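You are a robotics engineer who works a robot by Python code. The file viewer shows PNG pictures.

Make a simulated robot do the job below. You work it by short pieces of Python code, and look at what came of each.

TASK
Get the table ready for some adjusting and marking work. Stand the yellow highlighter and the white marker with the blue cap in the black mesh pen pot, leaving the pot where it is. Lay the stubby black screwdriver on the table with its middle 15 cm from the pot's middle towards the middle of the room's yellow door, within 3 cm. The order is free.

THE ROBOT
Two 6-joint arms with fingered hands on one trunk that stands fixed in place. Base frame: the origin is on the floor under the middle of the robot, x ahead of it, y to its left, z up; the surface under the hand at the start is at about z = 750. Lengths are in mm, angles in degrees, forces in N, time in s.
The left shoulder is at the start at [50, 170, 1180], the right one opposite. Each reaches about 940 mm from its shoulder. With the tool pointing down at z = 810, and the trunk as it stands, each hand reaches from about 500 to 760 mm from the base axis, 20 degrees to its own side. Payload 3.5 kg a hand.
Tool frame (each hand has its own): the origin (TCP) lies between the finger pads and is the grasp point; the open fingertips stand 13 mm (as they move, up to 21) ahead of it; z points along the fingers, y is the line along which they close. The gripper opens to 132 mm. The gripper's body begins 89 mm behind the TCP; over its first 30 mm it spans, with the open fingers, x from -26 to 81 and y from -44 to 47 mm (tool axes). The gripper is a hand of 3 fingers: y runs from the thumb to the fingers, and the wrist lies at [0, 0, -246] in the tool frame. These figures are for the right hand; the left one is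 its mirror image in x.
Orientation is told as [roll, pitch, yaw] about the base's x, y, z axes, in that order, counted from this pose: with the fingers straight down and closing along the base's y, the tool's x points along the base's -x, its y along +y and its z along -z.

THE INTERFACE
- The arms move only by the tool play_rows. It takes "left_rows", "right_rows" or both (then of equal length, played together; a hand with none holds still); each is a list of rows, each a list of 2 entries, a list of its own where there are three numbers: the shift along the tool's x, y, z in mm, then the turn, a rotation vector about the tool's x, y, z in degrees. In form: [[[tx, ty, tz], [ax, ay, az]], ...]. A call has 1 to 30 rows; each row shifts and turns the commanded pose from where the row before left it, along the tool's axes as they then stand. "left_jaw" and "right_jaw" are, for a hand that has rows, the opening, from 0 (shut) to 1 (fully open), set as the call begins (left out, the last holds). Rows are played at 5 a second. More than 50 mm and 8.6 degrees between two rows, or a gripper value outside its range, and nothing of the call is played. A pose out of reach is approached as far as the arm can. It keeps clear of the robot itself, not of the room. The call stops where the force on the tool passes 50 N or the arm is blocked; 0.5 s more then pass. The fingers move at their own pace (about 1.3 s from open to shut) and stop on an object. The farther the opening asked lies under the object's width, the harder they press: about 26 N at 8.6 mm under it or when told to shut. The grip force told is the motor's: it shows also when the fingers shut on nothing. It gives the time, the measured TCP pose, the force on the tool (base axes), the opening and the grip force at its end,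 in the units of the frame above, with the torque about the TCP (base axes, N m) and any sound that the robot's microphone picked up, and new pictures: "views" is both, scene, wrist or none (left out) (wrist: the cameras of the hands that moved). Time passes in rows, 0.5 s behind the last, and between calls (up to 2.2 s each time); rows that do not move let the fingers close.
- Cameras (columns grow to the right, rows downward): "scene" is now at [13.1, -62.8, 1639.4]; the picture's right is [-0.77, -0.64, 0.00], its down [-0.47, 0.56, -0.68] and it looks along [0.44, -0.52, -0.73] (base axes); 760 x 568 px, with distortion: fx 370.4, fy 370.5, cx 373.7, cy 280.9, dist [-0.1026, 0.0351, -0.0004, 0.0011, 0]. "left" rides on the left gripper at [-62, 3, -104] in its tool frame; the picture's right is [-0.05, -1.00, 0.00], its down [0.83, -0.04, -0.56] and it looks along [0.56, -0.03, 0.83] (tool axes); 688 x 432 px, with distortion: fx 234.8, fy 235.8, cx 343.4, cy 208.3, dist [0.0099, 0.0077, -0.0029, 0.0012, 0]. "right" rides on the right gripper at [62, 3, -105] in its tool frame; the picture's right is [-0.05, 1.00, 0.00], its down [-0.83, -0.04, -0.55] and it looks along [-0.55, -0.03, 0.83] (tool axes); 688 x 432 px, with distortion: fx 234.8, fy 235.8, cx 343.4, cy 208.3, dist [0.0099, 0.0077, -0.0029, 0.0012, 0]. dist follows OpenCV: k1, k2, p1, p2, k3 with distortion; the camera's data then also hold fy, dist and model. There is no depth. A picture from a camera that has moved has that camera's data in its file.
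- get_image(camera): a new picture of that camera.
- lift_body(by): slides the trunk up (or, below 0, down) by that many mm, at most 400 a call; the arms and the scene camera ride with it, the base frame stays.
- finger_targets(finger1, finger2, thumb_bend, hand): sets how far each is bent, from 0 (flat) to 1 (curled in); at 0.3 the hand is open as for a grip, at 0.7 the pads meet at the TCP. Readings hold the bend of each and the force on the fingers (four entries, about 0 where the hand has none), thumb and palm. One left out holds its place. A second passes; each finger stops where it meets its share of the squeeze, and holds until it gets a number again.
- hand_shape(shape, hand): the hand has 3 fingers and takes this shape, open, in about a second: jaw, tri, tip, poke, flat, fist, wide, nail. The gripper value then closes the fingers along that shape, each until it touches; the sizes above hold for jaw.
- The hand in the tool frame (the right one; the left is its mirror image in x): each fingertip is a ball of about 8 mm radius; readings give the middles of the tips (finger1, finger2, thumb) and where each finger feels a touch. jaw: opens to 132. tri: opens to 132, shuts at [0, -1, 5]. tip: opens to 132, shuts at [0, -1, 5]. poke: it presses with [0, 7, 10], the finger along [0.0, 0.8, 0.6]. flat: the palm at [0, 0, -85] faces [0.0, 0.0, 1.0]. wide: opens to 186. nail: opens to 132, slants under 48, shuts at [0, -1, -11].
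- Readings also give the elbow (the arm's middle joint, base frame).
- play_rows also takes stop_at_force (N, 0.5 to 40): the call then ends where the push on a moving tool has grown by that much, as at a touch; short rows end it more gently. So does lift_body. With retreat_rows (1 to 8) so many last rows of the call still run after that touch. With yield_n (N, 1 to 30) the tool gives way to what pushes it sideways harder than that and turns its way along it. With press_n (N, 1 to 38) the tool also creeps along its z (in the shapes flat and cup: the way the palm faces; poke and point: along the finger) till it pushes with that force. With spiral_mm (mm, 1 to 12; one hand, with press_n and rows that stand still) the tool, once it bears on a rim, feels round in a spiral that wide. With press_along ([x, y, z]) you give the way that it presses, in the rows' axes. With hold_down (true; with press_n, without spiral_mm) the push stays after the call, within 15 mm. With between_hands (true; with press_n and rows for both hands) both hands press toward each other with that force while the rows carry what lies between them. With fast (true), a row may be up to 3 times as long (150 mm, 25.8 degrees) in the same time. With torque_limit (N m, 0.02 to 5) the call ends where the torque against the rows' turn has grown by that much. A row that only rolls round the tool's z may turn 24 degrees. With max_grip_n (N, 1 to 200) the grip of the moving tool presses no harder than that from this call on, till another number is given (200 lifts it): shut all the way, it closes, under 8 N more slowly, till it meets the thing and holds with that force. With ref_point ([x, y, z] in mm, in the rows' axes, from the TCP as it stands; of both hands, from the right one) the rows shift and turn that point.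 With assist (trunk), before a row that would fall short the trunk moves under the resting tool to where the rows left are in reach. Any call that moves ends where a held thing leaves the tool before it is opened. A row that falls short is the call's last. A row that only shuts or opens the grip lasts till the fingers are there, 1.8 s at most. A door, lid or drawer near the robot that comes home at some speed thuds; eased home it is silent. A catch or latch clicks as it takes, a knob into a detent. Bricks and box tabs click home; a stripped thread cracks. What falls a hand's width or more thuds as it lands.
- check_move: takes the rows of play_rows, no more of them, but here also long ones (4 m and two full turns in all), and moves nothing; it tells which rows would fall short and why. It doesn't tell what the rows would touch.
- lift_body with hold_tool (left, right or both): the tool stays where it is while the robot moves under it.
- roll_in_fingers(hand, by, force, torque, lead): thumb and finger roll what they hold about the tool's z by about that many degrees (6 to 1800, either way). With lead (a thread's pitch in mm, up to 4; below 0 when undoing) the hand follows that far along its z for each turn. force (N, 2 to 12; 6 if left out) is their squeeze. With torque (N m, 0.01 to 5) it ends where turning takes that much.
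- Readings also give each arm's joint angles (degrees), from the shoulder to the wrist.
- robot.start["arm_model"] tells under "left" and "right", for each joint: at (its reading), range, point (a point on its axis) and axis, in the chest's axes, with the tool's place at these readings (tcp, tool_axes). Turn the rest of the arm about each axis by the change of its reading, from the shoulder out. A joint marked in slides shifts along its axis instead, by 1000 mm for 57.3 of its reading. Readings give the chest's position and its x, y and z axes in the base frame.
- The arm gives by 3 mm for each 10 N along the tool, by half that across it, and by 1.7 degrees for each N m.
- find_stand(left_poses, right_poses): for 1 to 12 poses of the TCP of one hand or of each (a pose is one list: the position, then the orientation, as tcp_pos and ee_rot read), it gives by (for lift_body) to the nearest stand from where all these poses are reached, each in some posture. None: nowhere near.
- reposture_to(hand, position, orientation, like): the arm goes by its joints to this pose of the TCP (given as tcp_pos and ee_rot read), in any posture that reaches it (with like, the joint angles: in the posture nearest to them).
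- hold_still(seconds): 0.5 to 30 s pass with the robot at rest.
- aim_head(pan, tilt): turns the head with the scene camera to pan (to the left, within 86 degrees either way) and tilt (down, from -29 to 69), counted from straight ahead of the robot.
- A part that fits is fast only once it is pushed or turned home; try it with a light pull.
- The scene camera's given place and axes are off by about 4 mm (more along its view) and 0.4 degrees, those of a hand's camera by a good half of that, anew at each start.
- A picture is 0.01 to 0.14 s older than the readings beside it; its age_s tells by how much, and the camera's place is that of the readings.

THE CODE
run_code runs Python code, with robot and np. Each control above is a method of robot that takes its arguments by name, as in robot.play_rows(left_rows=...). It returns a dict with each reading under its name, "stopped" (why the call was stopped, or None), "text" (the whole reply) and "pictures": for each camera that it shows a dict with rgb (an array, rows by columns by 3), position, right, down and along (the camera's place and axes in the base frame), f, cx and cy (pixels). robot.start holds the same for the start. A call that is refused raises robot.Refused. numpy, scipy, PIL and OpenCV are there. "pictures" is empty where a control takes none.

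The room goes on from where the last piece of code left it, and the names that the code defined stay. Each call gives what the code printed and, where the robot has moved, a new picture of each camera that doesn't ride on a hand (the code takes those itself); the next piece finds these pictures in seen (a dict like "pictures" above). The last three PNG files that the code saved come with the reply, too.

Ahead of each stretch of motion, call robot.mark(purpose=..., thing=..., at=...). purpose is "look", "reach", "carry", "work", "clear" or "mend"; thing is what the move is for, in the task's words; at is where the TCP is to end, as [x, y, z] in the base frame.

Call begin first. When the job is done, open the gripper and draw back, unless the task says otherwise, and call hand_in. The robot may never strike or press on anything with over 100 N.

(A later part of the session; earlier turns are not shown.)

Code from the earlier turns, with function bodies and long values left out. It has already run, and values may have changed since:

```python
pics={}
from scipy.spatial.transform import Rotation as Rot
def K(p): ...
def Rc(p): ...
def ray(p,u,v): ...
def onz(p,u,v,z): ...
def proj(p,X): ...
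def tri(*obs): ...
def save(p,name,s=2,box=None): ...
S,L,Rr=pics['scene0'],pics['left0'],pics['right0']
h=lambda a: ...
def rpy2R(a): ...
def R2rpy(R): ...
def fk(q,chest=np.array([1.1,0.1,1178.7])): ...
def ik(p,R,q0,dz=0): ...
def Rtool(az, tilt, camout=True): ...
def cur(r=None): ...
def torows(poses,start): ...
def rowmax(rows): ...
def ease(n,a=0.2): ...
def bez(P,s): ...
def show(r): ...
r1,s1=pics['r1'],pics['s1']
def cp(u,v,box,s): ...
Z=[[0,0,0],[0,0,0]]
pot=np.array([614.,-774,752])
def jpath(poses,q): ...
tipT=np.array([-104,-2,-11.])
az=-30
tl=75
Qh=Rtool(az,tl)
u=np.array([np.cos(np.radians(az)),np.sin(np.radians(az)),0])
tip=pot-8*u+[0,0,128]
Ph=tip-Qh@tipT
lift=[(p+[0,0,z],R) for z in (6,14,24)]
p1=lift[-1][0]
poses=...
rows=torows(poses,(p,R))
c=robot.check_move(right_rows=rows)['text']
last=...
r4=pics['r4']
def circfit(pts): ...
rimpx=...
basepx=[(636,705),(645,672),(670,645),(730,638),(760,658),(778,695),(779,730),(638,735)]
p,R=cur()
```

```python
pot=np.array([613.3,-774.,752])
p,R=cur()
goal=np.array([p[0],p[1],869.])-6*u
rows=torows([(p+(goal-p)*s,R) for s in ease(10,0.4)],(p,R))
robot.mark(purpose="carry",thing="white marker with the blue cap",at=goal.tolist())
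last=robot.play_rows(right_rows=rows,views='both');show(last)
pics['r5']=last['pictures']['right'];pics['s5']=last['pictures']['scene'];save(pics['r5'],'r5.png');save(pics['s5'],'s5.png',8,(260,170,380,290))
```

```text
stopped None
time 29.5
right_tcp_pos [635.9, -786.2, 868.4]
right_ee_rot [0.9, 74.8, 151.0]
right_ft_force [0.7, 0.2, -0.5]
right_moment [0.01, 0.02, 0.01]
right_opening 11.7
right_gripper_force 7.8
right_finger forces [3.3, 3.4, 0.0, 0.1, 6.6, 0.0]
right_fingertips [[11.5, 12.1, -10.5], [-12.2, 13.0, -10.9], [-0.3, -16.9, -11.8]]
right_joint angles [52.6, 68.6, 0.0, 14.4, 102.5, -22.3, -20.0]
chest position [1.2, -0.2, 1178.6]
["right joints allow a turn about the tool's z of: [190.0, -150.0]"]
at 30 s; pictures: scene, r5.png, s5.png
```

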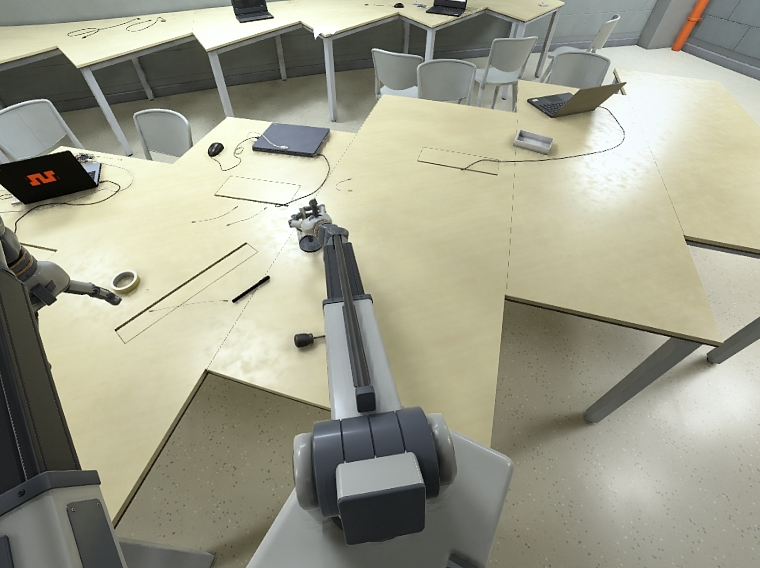

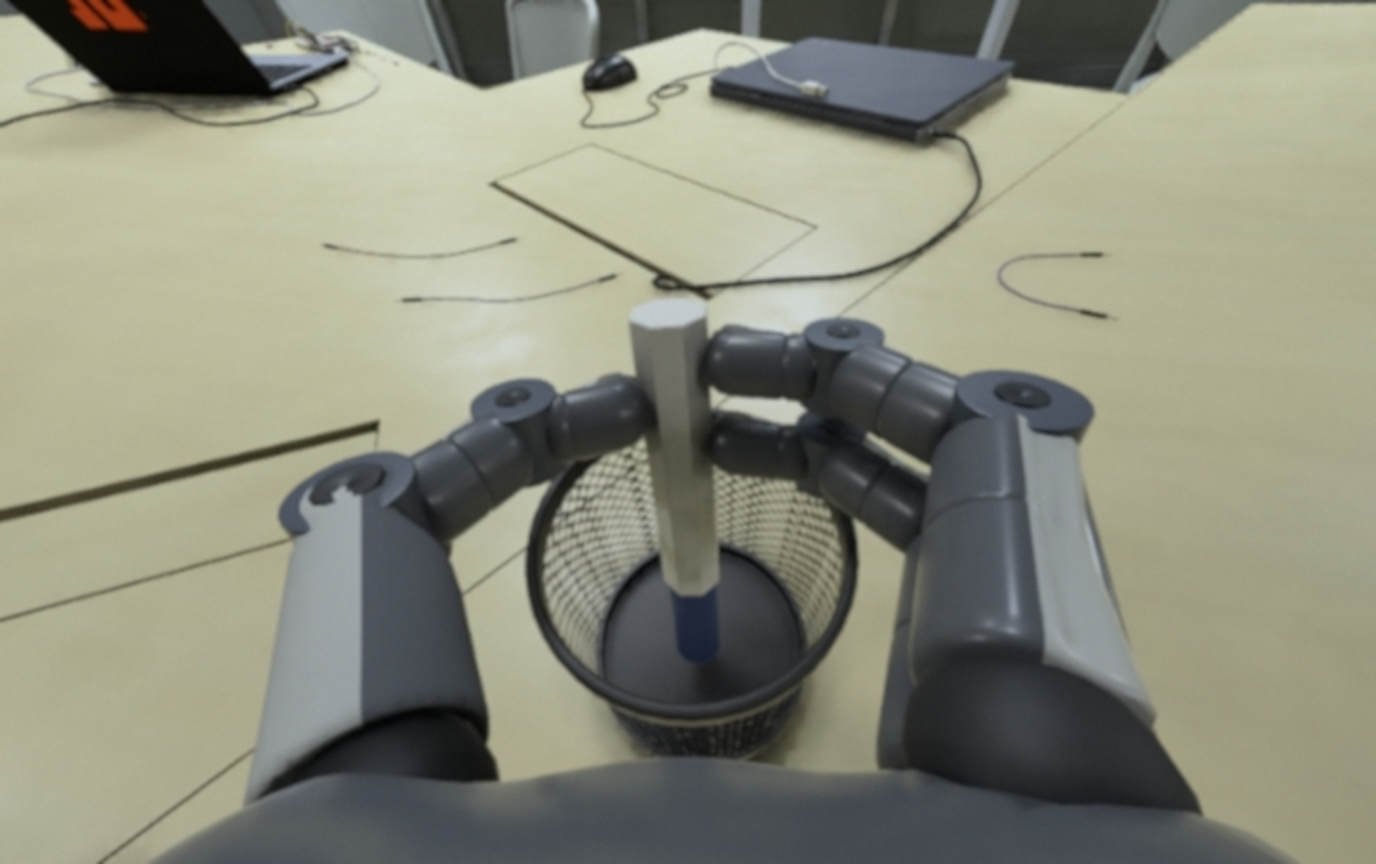

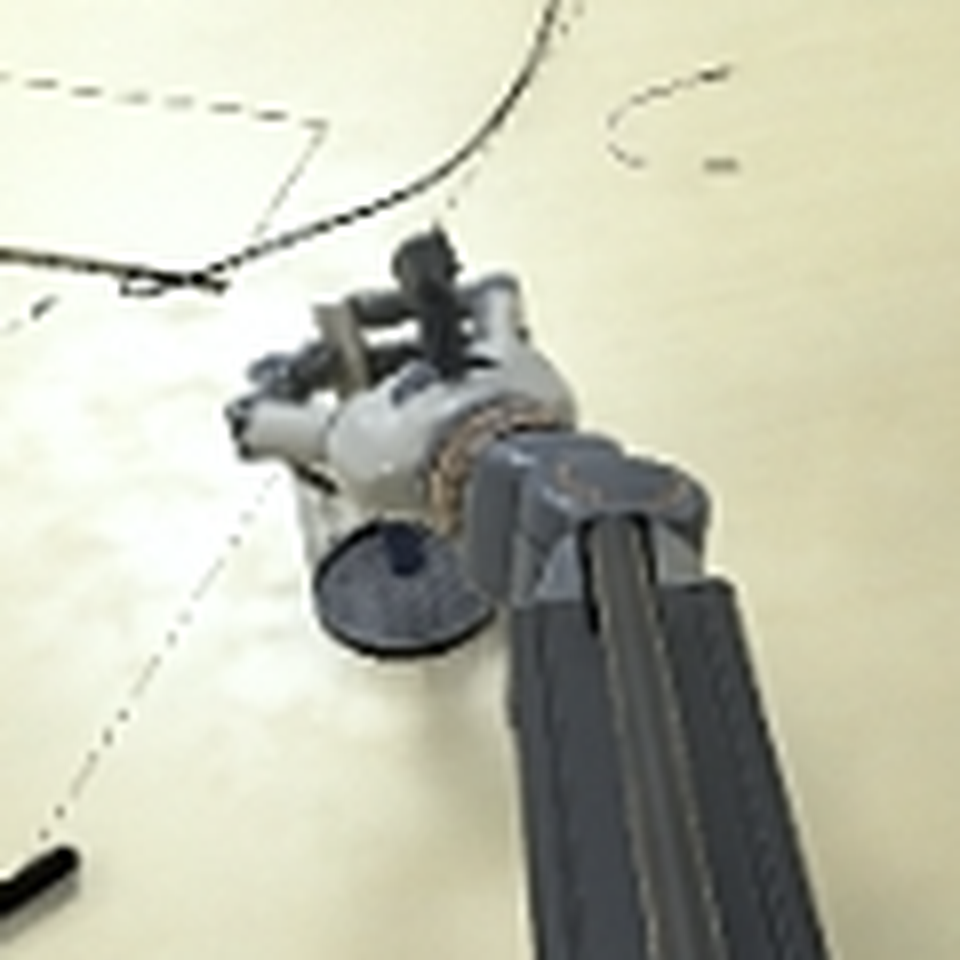

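```python
robot.mark(purpose="clear",thing="white marker with the blue cap",at=list(last['right_tcp_pos']))
last=robot.play_rows(right_rows=[Z]*3,right_jaw=31/132,views='both');show(last)
pics['r6']=last['pictures']['right'];pics['s6']=last['pictures']['scene'];save(pics['r6'],'r6.png')
```

```text
stopped None
time 31.3
right_tcp_pos [635.8, -786.2, 868.4]
right_ee_rot [0.9, 74.8, 151.0]
right_ft_force [-0.1, 0.0, -0.3]
right_moment [0.01, -0.01, 0.0]
right_opening 30.4
right_gripper_force 0.1
right_finger forces [0.0, 0.0, 0.1, 0.0, 0.1, 0.0]
right_fingertips [[11.8, 22.8, -11.2], [-11.8, 23.0, -11.4], [-0.6, -24.0, -12.3]]
right_joint angles [52.6, 68.6, 0.0, 14.4, 102.5, -22.3, -20.0]
chest position [1.1, -0.2, 1178.6]
["right joints allow a turn about the tool's z of: [190.0, -150.0]"]
at 31 s; pictures: scene, r6.png
```

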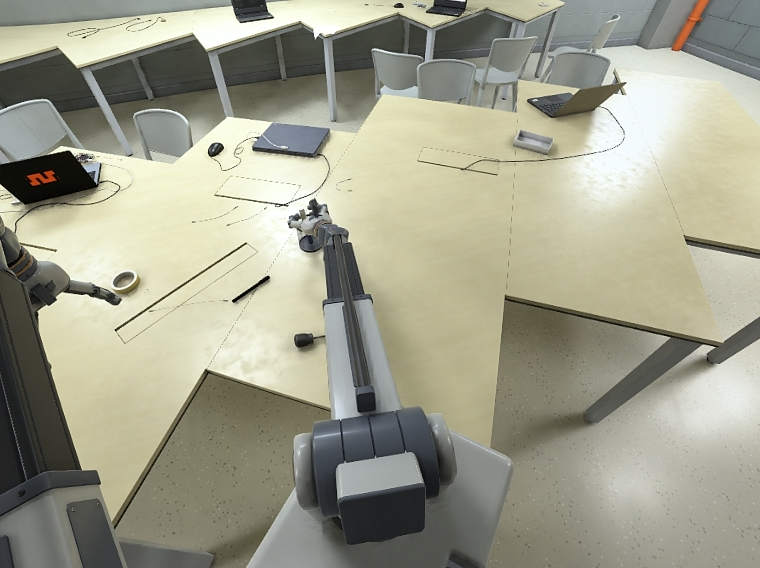

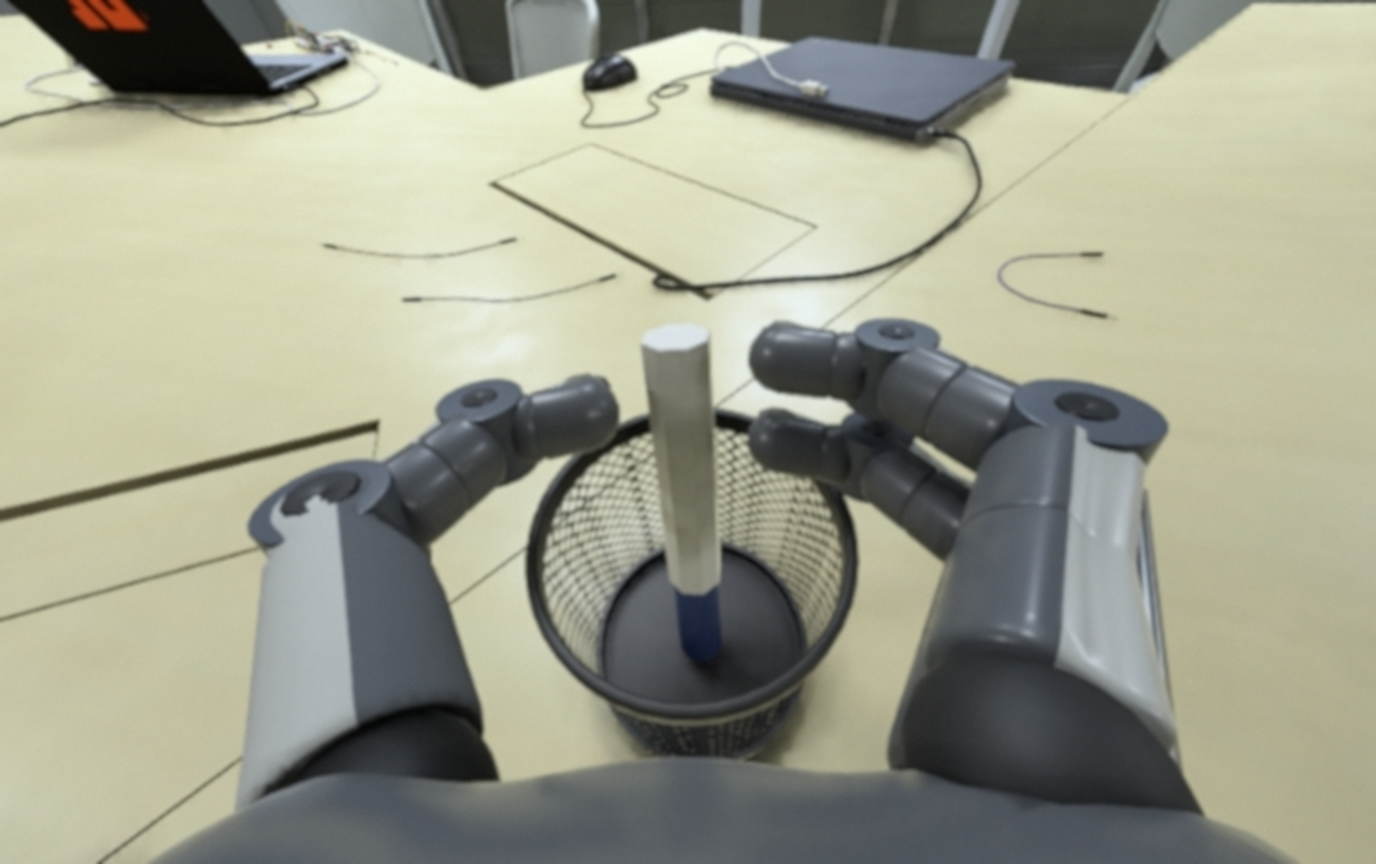

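```python
p,R=cur()
goal=np.array([281.,-521,832])
poses=[]
for s in ease(24,0.22):
    P=bez([p,p-120*u+[0,0,75],goal+[40,-40,60],goal],s)
    k=np.clip((s-.08)/.92,0,1)
    poses.append((P,Rtool(-30+(-45.3+30)*k,75*(1-k))))
J=jpath(poses,last['right_joint angles']);print(J[::2]);print(np.array([P for P,Q in poses])[:8])
rows=torows(poses,(p,R));print(rowmax(rows))
c=robot.check_move(right_rows=rows)['text'];print(c)
if 'every row is in reach' in c:
    robot.mark(purpose="reach",thing="yellow highlighter",at=goal.tolist())
    last=robot.play_rows(right_rows=rows,views='both');show(last)
    pics['r7']=last['pictures']['right'];pics['s7']=last['pictures']['scene'];save(pics['r7'],'r7.png');save(pics['s7'],'s7.png',8,(260,170,380,290))
```

```text
[[ 52.9  68.5   0.   14.2 102.8 -22.6 -20. ]
 [ 53.6  68.7   0.   13.  101.6 -23.2 -19.1]
 [ 54.2  70.9   0.   10.6  80.7 -21.7   1.3]
 [ 54.7  73.6   0.    8.   53.7 -23.8  27.7]
 [ 55.3  76.    0.    5.6  34.8 -29.7  45.9]
 [ 55.8  77.8   0.    3.6  23.1 -37.1  56.9]
 [ 56.3  79.1   0.    1.9  15.6 -45.   63.8]
 [ 56.8  79.7   0.    0.7  10.3 -52.7  68.4]
 [ 57.1  79.6   0.   -0.1   6.4 -59.9  71.8]
 [ 57.1  78.8   0.   -0.3   3.4 -66.7  74.6]
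 [ 57.   77.5   0.    0.1   1.2 -72.5  76.9]
 [ 56.8  76.6   0.    0.6   0.2 -75.7  78.2]]
[[ 632.  -784.   871.1]
 [ 625.  -779.8  875.5]
 [ 614.5 -773.4  881.3]
 [ 600.  -764.2  887.9]
 [ 581.2 -751.8  894.5]
 [ 561.4 -738.5  899.5]
 [ 540.9 -724.2  903. ]
 [ 519.9 -709.3  905. ]]
(np.float64(26.79258857398516), np.float64(4.112645656786737))
right hand would fall short: row 17, 19 (row 17: joint 3 at its end (1 is at the shoulder); short by 13.0 mm and 2.0 degrees; another posture of the arm reaches the last pose; with assist the robot looks for a place from which the rows are in reach)
right fingertips at the last pose, as now bent (base frame): [[273.0, -547.0, 843.0], [256.0, -530.0, 843.0], [298.0, -505.0, 844.0]]
at 31 s; pictures: scene
```

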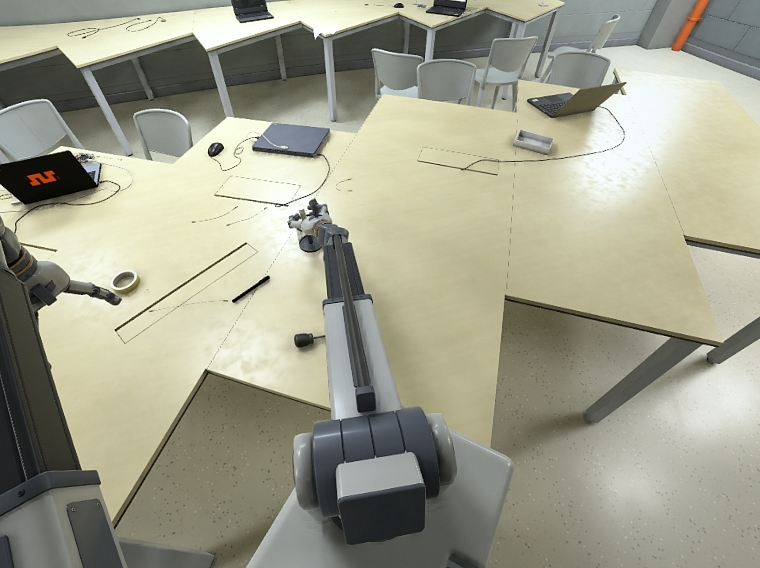

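```python
p,R=cur()
goal=np.array([283.,-523,828])
poses=[]
for s in ease(24,0.22):
    P=bez([p,p-110*u+[0,0,75],goal+[75,-75,55],goal],s)
    k=np.clip((s-.08)/.92,0,1);k=1-(1-k)**1.35
    poses.append((P,Rtool(-30+(-45.3+30)*k,75*(1-k))))
J=jpath(poses,last['right_joint angles']);print(J[:,3])
rows=torows(poses,(p,R));print(rowmax(rows))
c=robot.check_move(right_rows=rows)['text'];print(c)
if 'every row is in reach' in c:
    robot.mark(purpose="reach",thing="yellow highlighter",at=goal.tolist())
    last=robot.play_rows(right_rows=rows,views='both');show(last)
    pics['r7']=last['pictures']['right'];pics['s7']=last['pictures']['scene'];save(pics['r7'],'r7.png');save(pics['s7'],'s7.png',8,(260,170,380,290))
```

```text
[14.3 13.8 13.1 12.1 10.9  9.8  8.8  7.9  7.2  6.5  5.8  5.2  4.7  4.2
  3.8  3.3  2.9  2.5  2.2  1.8  1.5  1.3  1.1  0.9]
(np.float64(25.00529871305463), np.float64(5.445938774214166))
every row is in reach
right fingertips at the last pose, as now bent (base frame): [[275.0, -548.0, 839.0], [258.0, -531.0, 839.0], [300.0, -507.0, 840.0]]
stopped None
time 37.3
right_tcp_pos [285.7, -522.9, 829.1]
right_ee_rot [-0.4, -0.2, 134.7]
right_ft_force [0.3, 0.6, -0.2]
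right_moment [-0.02, 0.01, 0.02]
right_opening 30.4
right_gripper_force 0.0
right_finger forces [0.0, 0.1, 0.0, 0.0, 0.1, 0.0]
right_fingertips [[11.8, 22.8, -11.2], [-11.8, 23.0, -11.4], [-0.6, -24.0, -12.3]]
right_joint angles [56.6, 76.2, 0.0, 0.9, 0.3, -76.3, 78.6]
chest position [0.9, -0.0, 1178.6]
["right joints allow a turn about the tool's z of: [90.0, -250.0]"]
at 37 s; pictures: scene, r7.png, s7.png
```

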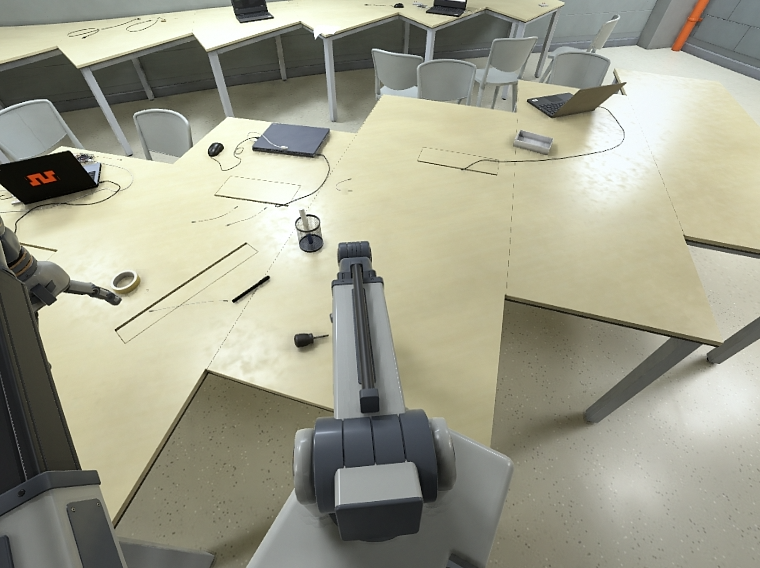

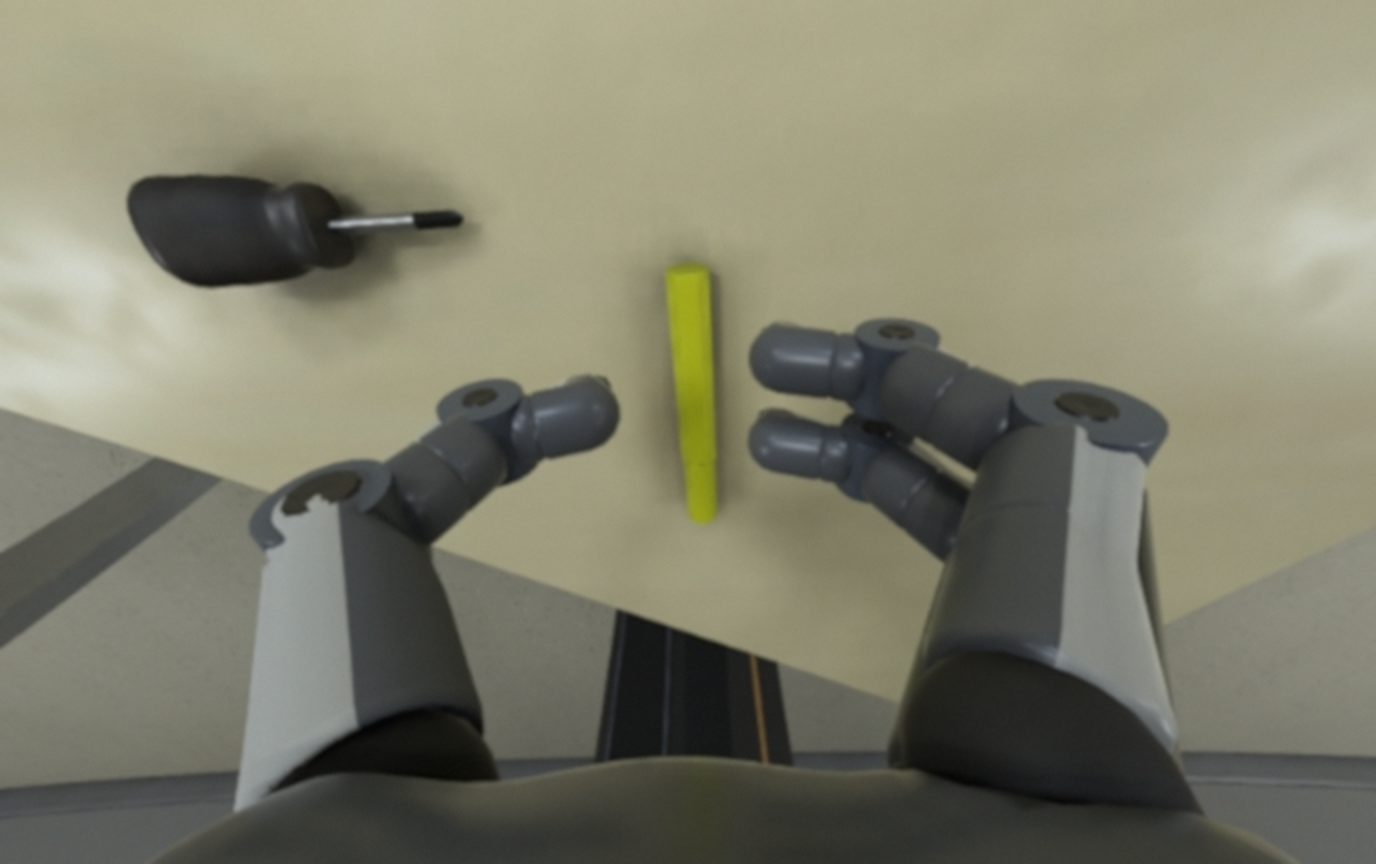

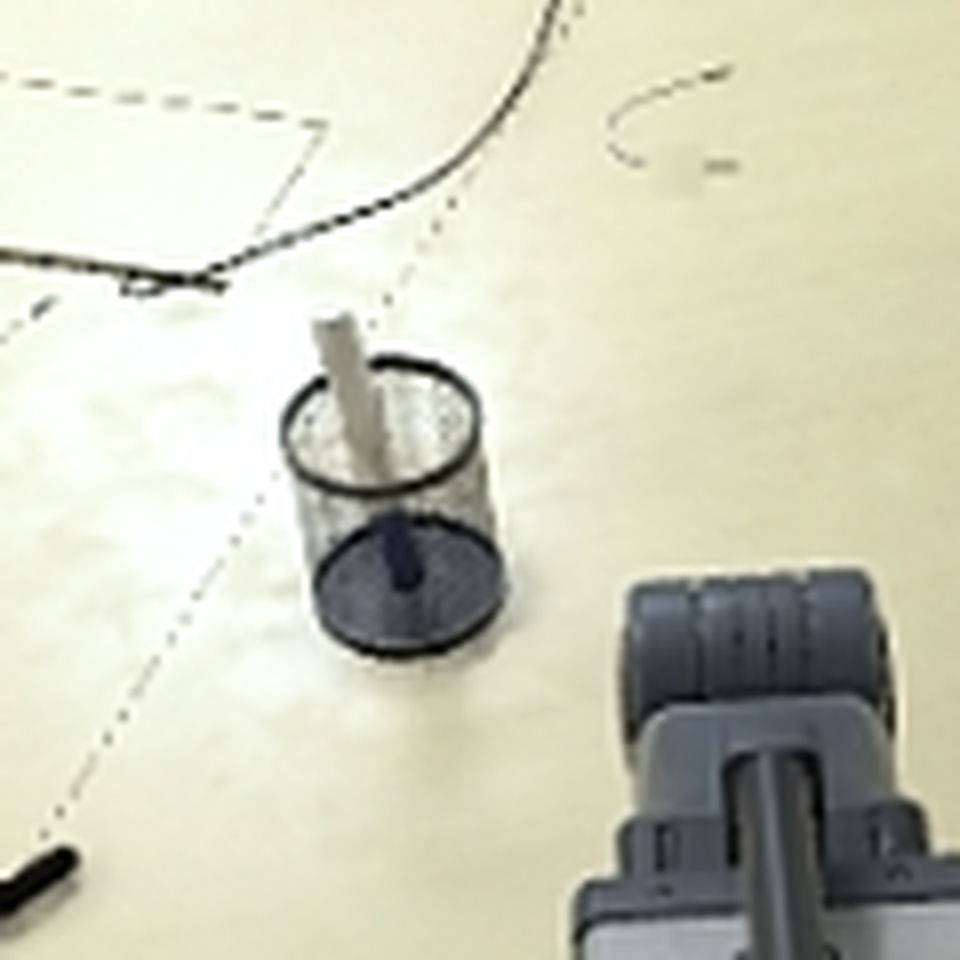

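```python
r7=pics['r7'];p,R=cur()
A=onz(r7,h(688),h(269),762);Bb=onz(r7,h(703),h(518),762);print(A,Bb,np.linalg.norm(A-Bb),R.T@(A-p),R.T@(Bb-p),np.degrees(np.arctan2(*(A-Bb)[[1,0]])))
print('width',np.linalg.norm(onz(r7,h(668),h(290),762)-onz(r7,h(711),h(290),762)))
A1=onz(r1,h(684),h(214),762);B1=onz(r1,h(698),h(469),762);print('marker same way',A1,B1,np.linalg.norm(A1-B1))
print('sd tip',tri((r7,h(463),h(218)),(r1,h(1321),h(283)),(Rr,h(668),h(132))))
print('sd shank colour change',tri((r7,h(414),h(220)),(r1,*cp(760,198,(520,110),6)),(Rr,*cp(357,433,(280,0),6))))
print('sd root',tri((r7,h(330),h(225)),(s1,*cp(240,178,(290,320),10))))
save(r7,'c1.png',6,(50,70,250,170))
save(pics['s7'],'c2.png',14,(285,320,345,360))
```

```text
[ 294.2 -531.5  762. ] [ 204.6 -443.   762. ] 125.8610480077664 [12.3  0.5 67.1] [-113.6    1.9   67.5] -44.652320463156116
width 15.879859547220098
marker same way [ 582.  -340.4  762. ] [ 492.1 -251.6  762. ] 126.35952498256997
sd tip (array([ 363. , -491.7,  755.5]), [1.6147542188685662, 2.974770741701741, 2.4839564312479534])
sd shank colour change (array([ 373.5, -482.2,  759.5]), [2.4719765899703168, 3.4315046555749142, 3.4345945758453316])
sd root (array([ 392.9, -461.7,  763.9]), [1.1060281007623645, 1.1060281007622814])
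at 37 s; pictures: c1.png, c2.png
```

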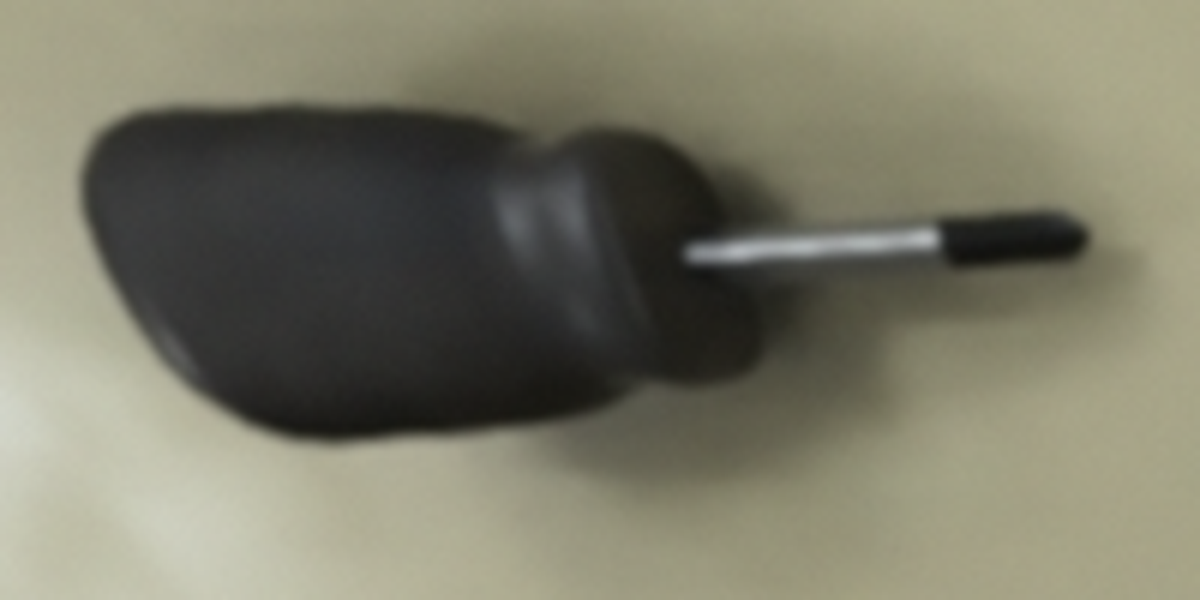

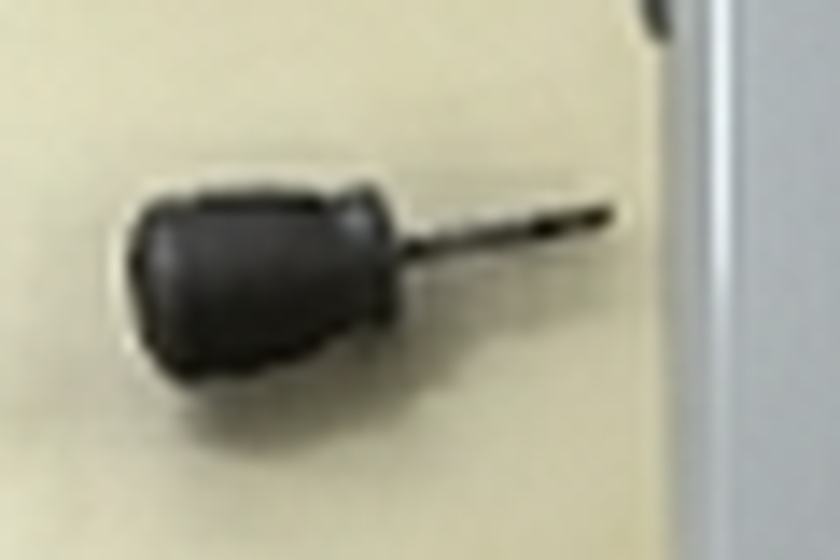

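```python
p,R=cur()
goal=np.array([275.7,-514.6,754.5]);Q=Rtool(-44.7,0)
sl=lambda Ra,Rb,s:Ra@Rot.from_rotvec(Rot.from_matrix(Ra.T@Rb).as_rotvec()*s).as_matrix()
rows=torows([(bez([p,[goal[0],goal[1],790],goal],s),sl(R,Q,min(1,1.4*s))) for s in ease(7,0.35)],(p,R))
c=robot.check_move(right_rows=rows)['text'];print(c)
assert 'every row is in reach' in c
robot.mark(purpose="reach",thing="yellow highlighter",at=[275.7,-514.6,750])
last=robot.play_rows(right_rows=rows);show(last)
last=robot.play_rows(right_rows=[Z]*4,press_n=3,views='wrist');show(last)
pics['r8']=last['pictures']['right'];save(pics['r8'],'r8.png')
```

```text
every row is in reach
right fingertips at the last pose, as now bent (base frame): [[265.0, -540.0, 765.0], [248.0, -523.0, 764.0], [290.0, -498.0, 765.0]]
stopped None
time 39.1
right_tcp_pos [272.0, -515.7, 752.7]
right_ee_rot [0.2, 0.2, 135.2]
right_ft_force [-0.5, -0.2, -0.1]
right_moment [-0.01, 0.01, 0.02]
right_opening 30.4
right_gripper_force 0.0
right_finger forces [0.1, 0.1, 0.0, 0.0, 0.1, 0.1]
right_fingertips [[11.8, 22.8, -11.2], [-11.8, 23.0, -11.4], [-0.6, -24.0, -12.3]]
right_joint angles [57.0, 66.4, 0.0, 1.6, -0.3, -66.2, 77.9]
chest position [0.9, -0.0, 1178.7]
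["right joints allow a turn about the tool's z of: [90.0, -250.0]"]
stopped None
time 40.4
right_tcp_pos [273.1, -516.5, 750.5]
right_ee_rot [0.2, 0.1, 135.2]
right_ft_force [1.4, 0.3, 0.8]
right_moment [0.0, 0.01, 0.03]
right_opening 30.4
right_gripper_force 0.0
right_finger forces [0.0, 0.0, 0.0, 0.0, 0.0, 0.0]
right_fingertips [[11.8, 22.8, -11.2], [-11.8, 23.0, -11.4], [-0.6, -24.0, -12.3]]
right_joint angles [56.9, 66.1, 0.0, 1.6, -0.3, -65.8, 78.0]
chest position [0.9, -0.0, 1178.7]
["right joints allow a turn about the tool's z of: [90.0, -250.0]"]
at 40 s; pictures: scene, r8.png
```

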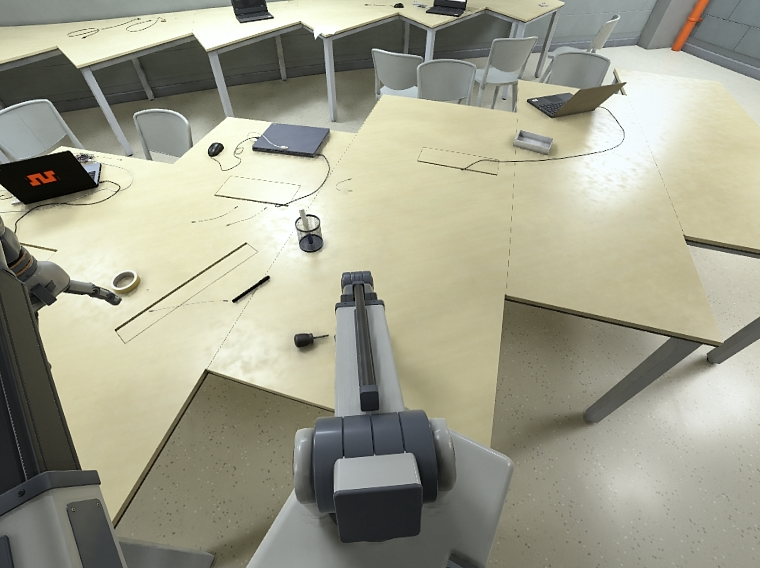

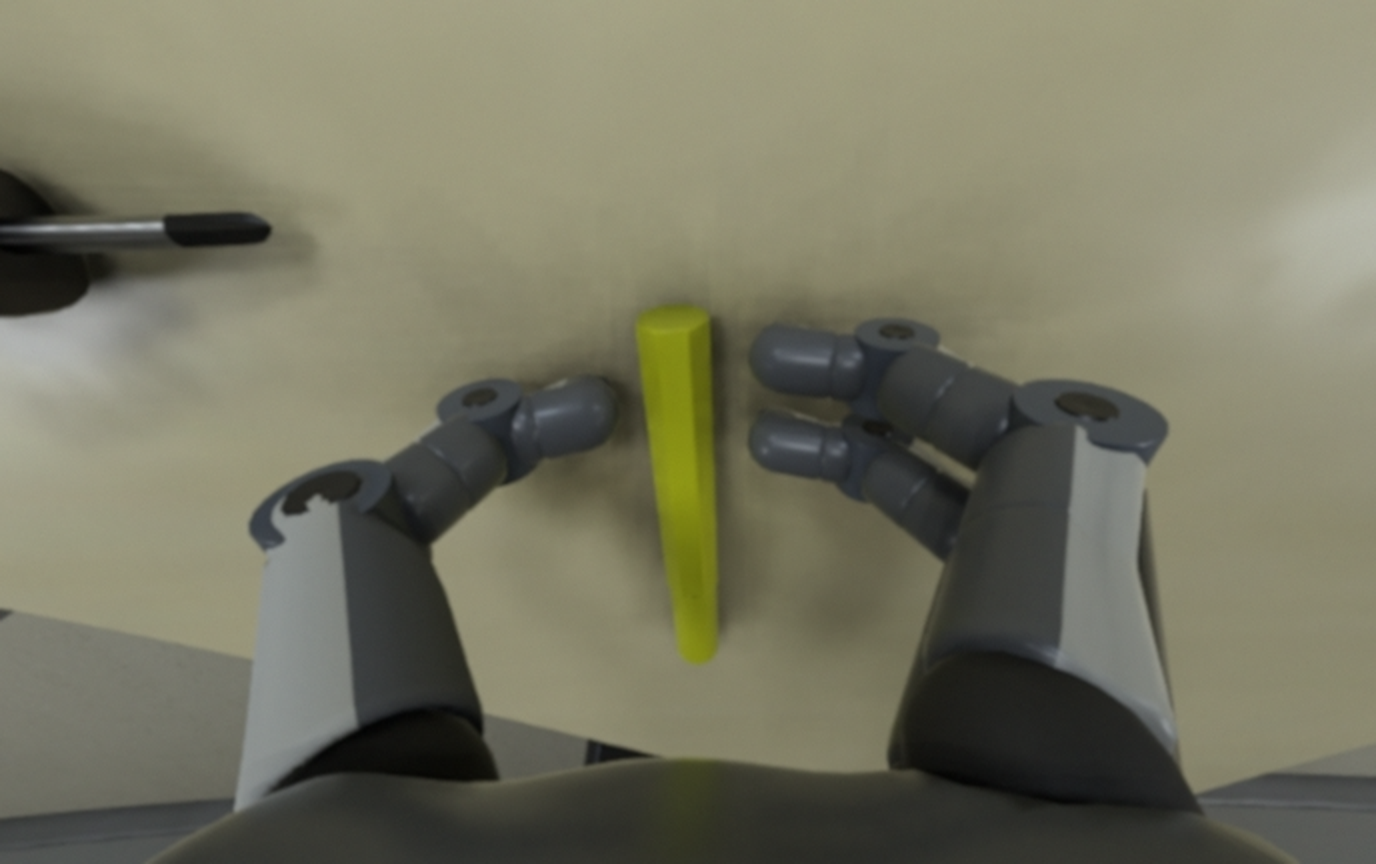

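```python
last=robot.play_rows(right_rows=[Z]*6,right_jaw=0,max_grip_n=6,press_n=3,views='wrist');show(last)
pics['r9']=last['pictures']['right'];save(pics['r9'],'r9.png')
r6=pics['r6'];s7=pics['s7']
top=tri((r6,h(676),h(336)),(s7,*cp(333,320,(260,170),8)));bot=tri((r6,h(702),h(650)),(s7,*cp(406,578,(260,170),8)))
print(top,bot,np.linalg.norm(top[0]-bot[0]))
print(onz(r6,h(702),h(650),757))
rimpx6=[(533,570),(545,510),(580,462),(630,428),(735,420),(840,515),(851,570),(838,625),(800,675),(750,705),(695,713),(640,706),(590,678),(550,630)]
for z in (838,843,848): print(z,circfit([onz(r6,h(a),h(b),z) for a,b in rimpx6]))
```

```text
stopped None
time 43.3
right_tcp_pos [273.8, -515.2, 748.9]
right_ee_rot [0.2, 0.1, 135.2]
right_ft_force [0.0, 0.6, 3.3]
right_moment [0.01, 0.01, -0.04]
right_opening 11.5
right_gripper_force 5.5
right_finger forces [3.1, 2.7, 0.0, 0.0, 5.7, 0.1]
right_fingertips [[11.6, 11.9, -10.9], [-11.9, 11.8, -10.5], [0.9, -17.3, -12.6]]
right_joint angles [57.0, 65.8, 0.0, 1.7, -0.3, -65.6, 78.0]
chest position [0.8, 0.3, 1178.7]
["right joints allow a turn about the tool's z of: [90.0, -250.0]"]
(array([ 639.5, -784.9,  882.8]), [1.3170166914630064, 1.3170166914629116]) (array([ 607.8, -767.8,  766.9]), [1.3722867375802006, 1.3722867375803562]) 121.34296191326581
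[ 609.  -769.7  757. ]
838 (array([ 616.6, -772.9]), np.float64(41.957452850573816))
843 (array([ 614.3, -771.8]), np.float64(40.155156765924076))
848 (array([ 612. , -770.6]), np.float64(38.35286068128402))
at 43 s; pictures: scene, r9.png
```

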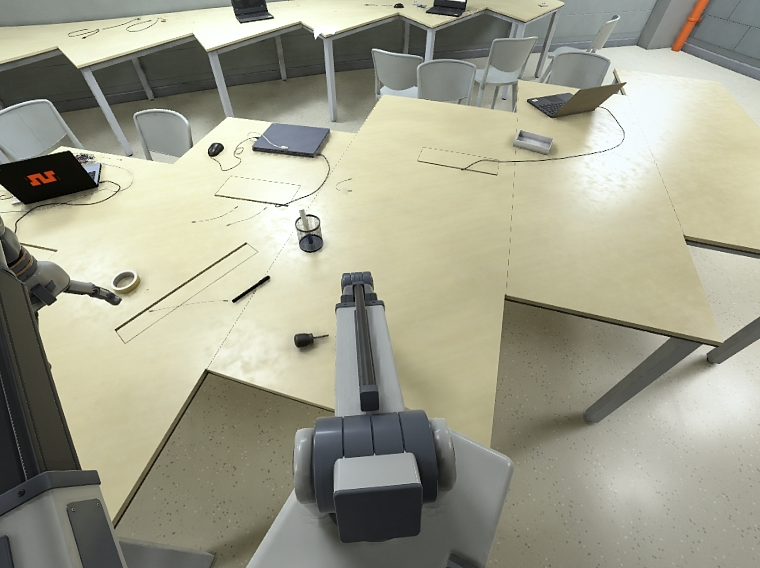

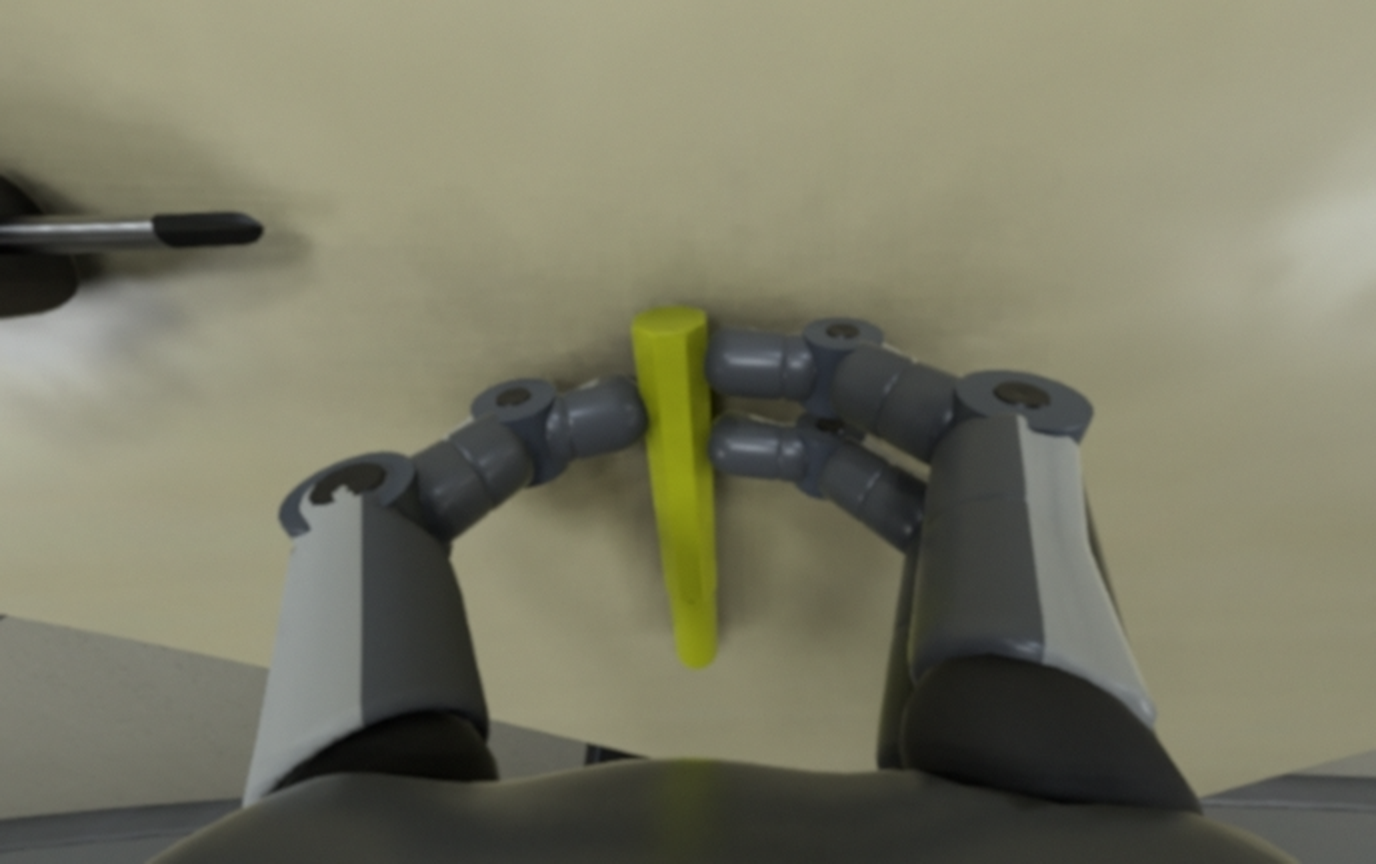

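```python
p,R=cur()
pot=np.array([613.8,-773.,752])
az=-31;tl=75
Qh=Rtool(az,tl)
u=np.array([np.cos(np.radians(-30)),np.sin(np.radians(-30)),0]);rt=np.array([u[1],-u[0],0])
tipT=np.array([-105,-2,-9.])
tip=pot-16*u+17*rt+[0,0,122]
Ph=tip-Qh@tipT
lift=[(p+[0,0,z],R) for z in (6,14,24)]
p1=lift[-1][0]
poses=lift+[(bez([p1,p1+[45,-45,125],Ph+[-120,90,25],Ph],s),Rtool(-44.8+(az+44.8)*s,tl*max(0,(s-.05)/.95)**1.25)) for s in ease(22,0.22)]
J=jpath(poses,last['right_joint angles']);print(J[:,3]);print(J[-1])
print([(round(np.linalg.norm((P+Q@tipT-pot)[:2])),round((P+Q@tipT)[2])) for P,Q in poses])
rows=torows(poses,(p,R));print(rowmax(rows))
c=robot.check_move(right_rows=rows)['text'];print(c)
if 'every row is in reach' in c and min((P+Q@tipT)[2] for P,Q in poses[-8:])>865:
    robot.mark(purpose="carry",thing="yellow highlighter",at=Ph.tolist())
    last=robot.play_rows(right_rows=rows,max_grip_n=8,views='both');show(last)
    pics['r10']=last['pictures']['right'];pics['s10']=last['pictures']['scene'];save(pics['r10'],'r10.png');save(pics['s10'],'s10.png',8,(260,160,380,280))
```

```text
[ 1.6  1.5  1.2  1.3  1.4  1.5  1.4  1.4  1.5  1.8  2.1  2.5  3.   3.6
  4.3  5.1  5.9  6.8  7.7  8.8  9.9 11.  11.8 12.4 12.8]
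[ 54.2  77.1   0.   12.8  81.7 -22.6   2.6]
[(531, 764), (531, 772), (531, 782), (528, 787), (523, 796), (514, 808), (501, 821), (484, 834), (464, 846), (441, 856), (416, 865), (390, 873), (361, 880), (331, 885), (299, 890), (266, 892), (232, 894), (198, 894), (163, 893), (128, 891), (93, 887), (64, 883), (42, 879), (29, 876), (23, 874)]
(np.float64(30.365139287222128), np.float64(5.164249777222872))
every row is in reach
right fingertips at the last pose, as now bent (base frame): [[609.0, -806.0, 986.0], [603.0, -803.0, 963.0], [620.0, -779.0, 975.0]]
stopped None
time 49.3
right_tcp_pos [620.9, -797.7, 971.3]
right_ee_rot [0.0, 75.0, 149.1]
right_ft_force [0.5, 0.6, -1.3]
right_moment [0.05, -0.01, 0.0]
right_opening 11.4
right_gripper_force 7.5
right_finger forces [3.3, 3.1, 0.1, 0.0, 6.5, 0.0]
right_fingertips [[11.6, 11.9, -10.9], [-11.9, 11.8, -10.5], [-0.4, -16.7, -11.6]]
right_joint angles [54.1, 77.1, 0.0, 12.6, 82.1, -22.4, 2.2]
chest position [1.1, -0.2, 1178.7]
["right joints allow a turn about the tool's z of: [170.0, -170.0]"]
at 49 s; pictures: scene, r10.png, s10.png
```

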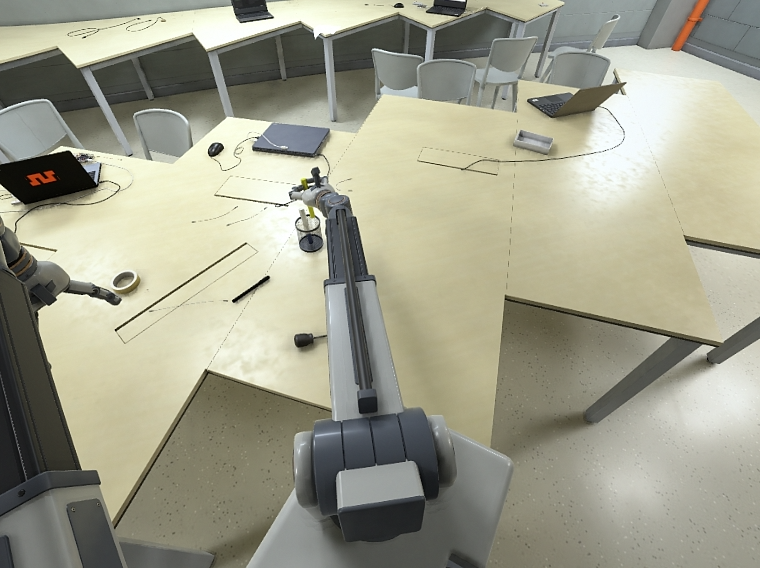

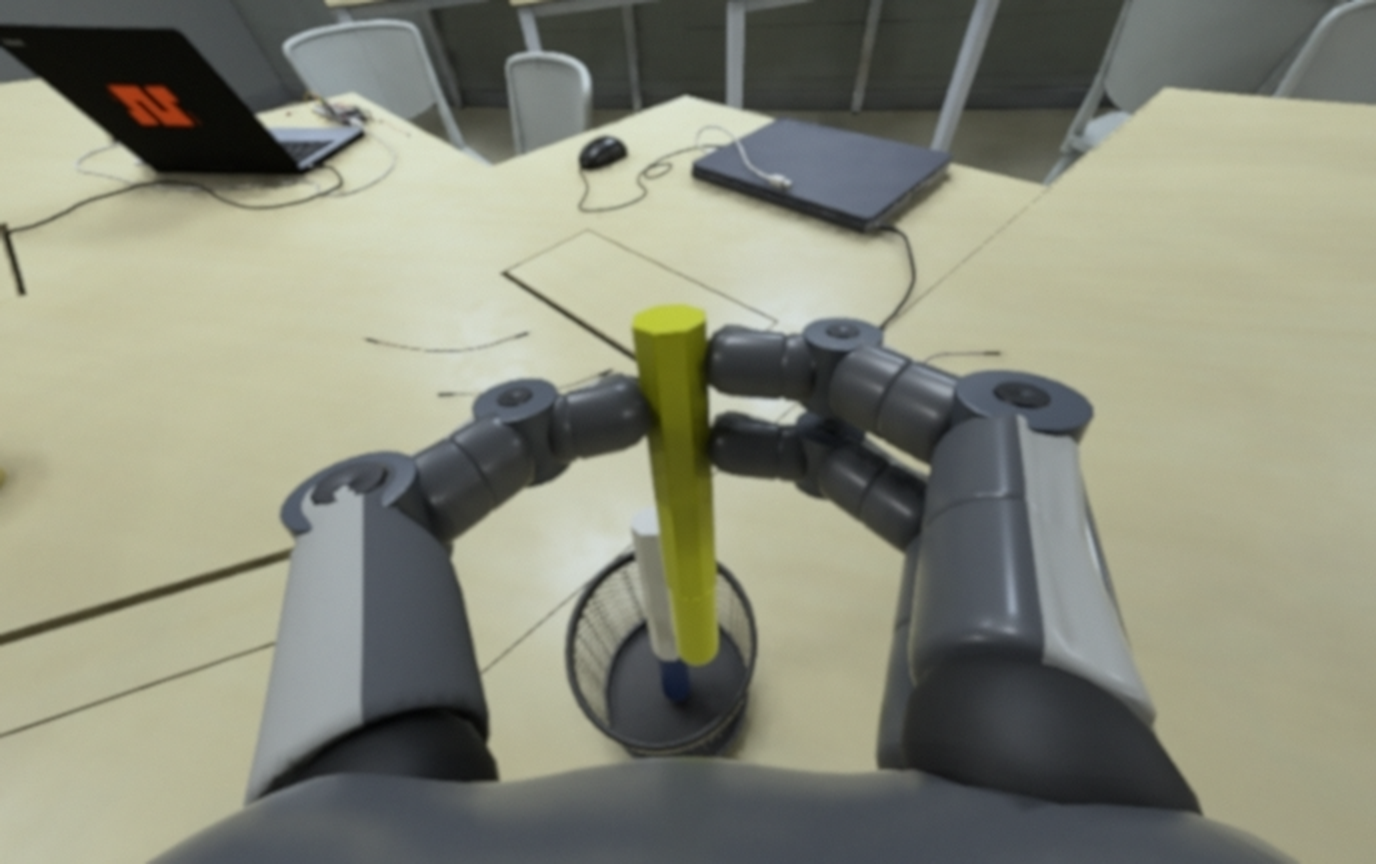

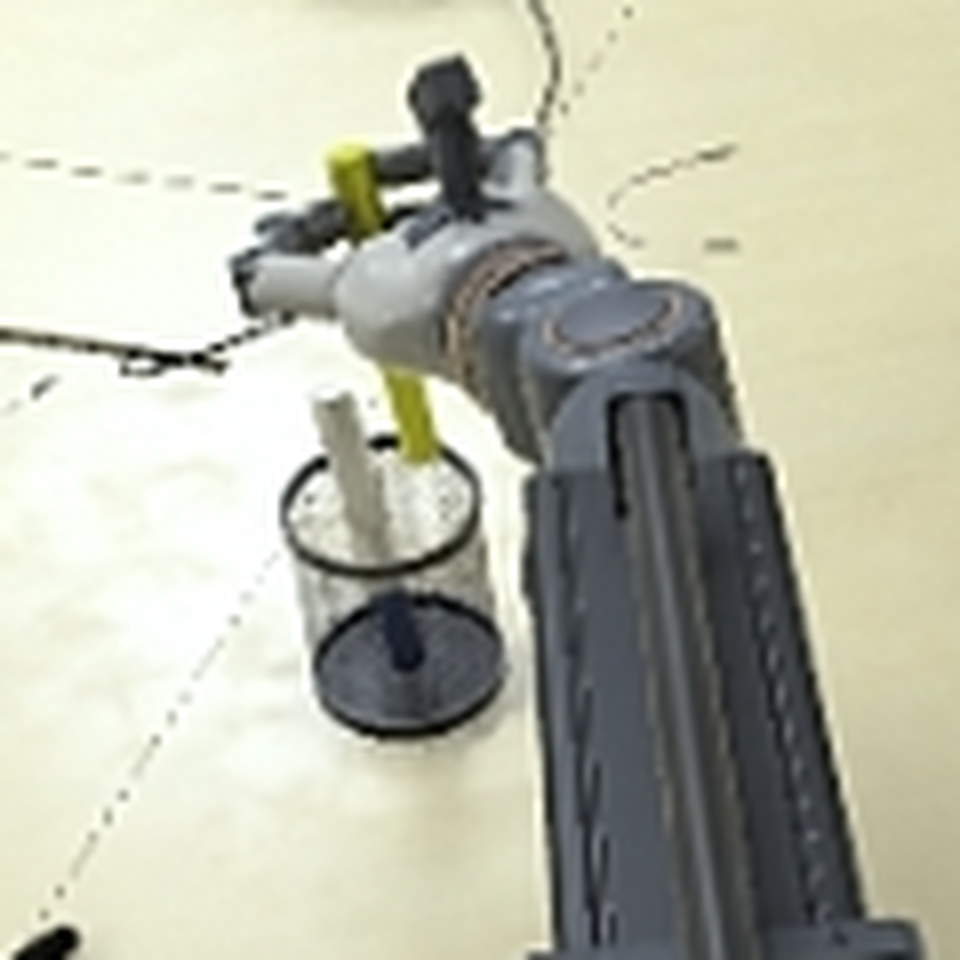

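```python
r10=pics['r10'];s10=pics['s10'];p,R=cur()
rel=lambda X:np.array([(X-pot)@u,(X-pot)@rt,X[2]])
rp=[(569,650),(575,615),(595,580),(625,556),(735,582),(752,620),(754,650),(745,690),(720,728),(680,746),(640,743),(605,722),(580,690)]
c,rr=circfit([onz(r10,h(a),h(b),843) for a,b in rp]);print(c,rr,rel(np.r_[c,843]))
t=tri((r10,h(697),h(652)),(s10,*cp(422,452,(260,160),8)));print(t,rel(t[0]),rel(p+R@tipT))
t=tri((r10,h(645),h(522)),(r6,h(676),h(336)),(s7,*cp(333,320,(260,170),8)));print('marker top',t,rel(t[0]))
print('marker bottom',rel(onz(r10,h(678),h(692),758)),rel(onz(r6,h(702),h(650),758)))
print('tips',[rel(p+R@np.array(t)) for t in last['right_fingertips']])
```

```text
[ 614.4 -772.6] 40.45676475370245 [  0.3  -0.6 843. ]
(array([ 591.3, -777.3,  878.4]), [0.04814244539926683, 0.04814244539904436]) [-17.4  15.  878.4] [-17.3  15.3 872.2]
marker top (array([ 643.2, -786.6,  880.4]), [2.3228878922075338, 0.6411111857072661, 2.578717616812003]) [ 32.3  -2.9 880.4]
marker bottom [ -5.6   0.6 758. ] [ -6.1  -0.4 758. ]
tips [array([ 10.8,  29.6, 985.3]), array([  5.1,  29.4, 962.5]), array([  7.5,   1. , 973.9])]
at 49 s; pictures: none, as the robot has not moved
```

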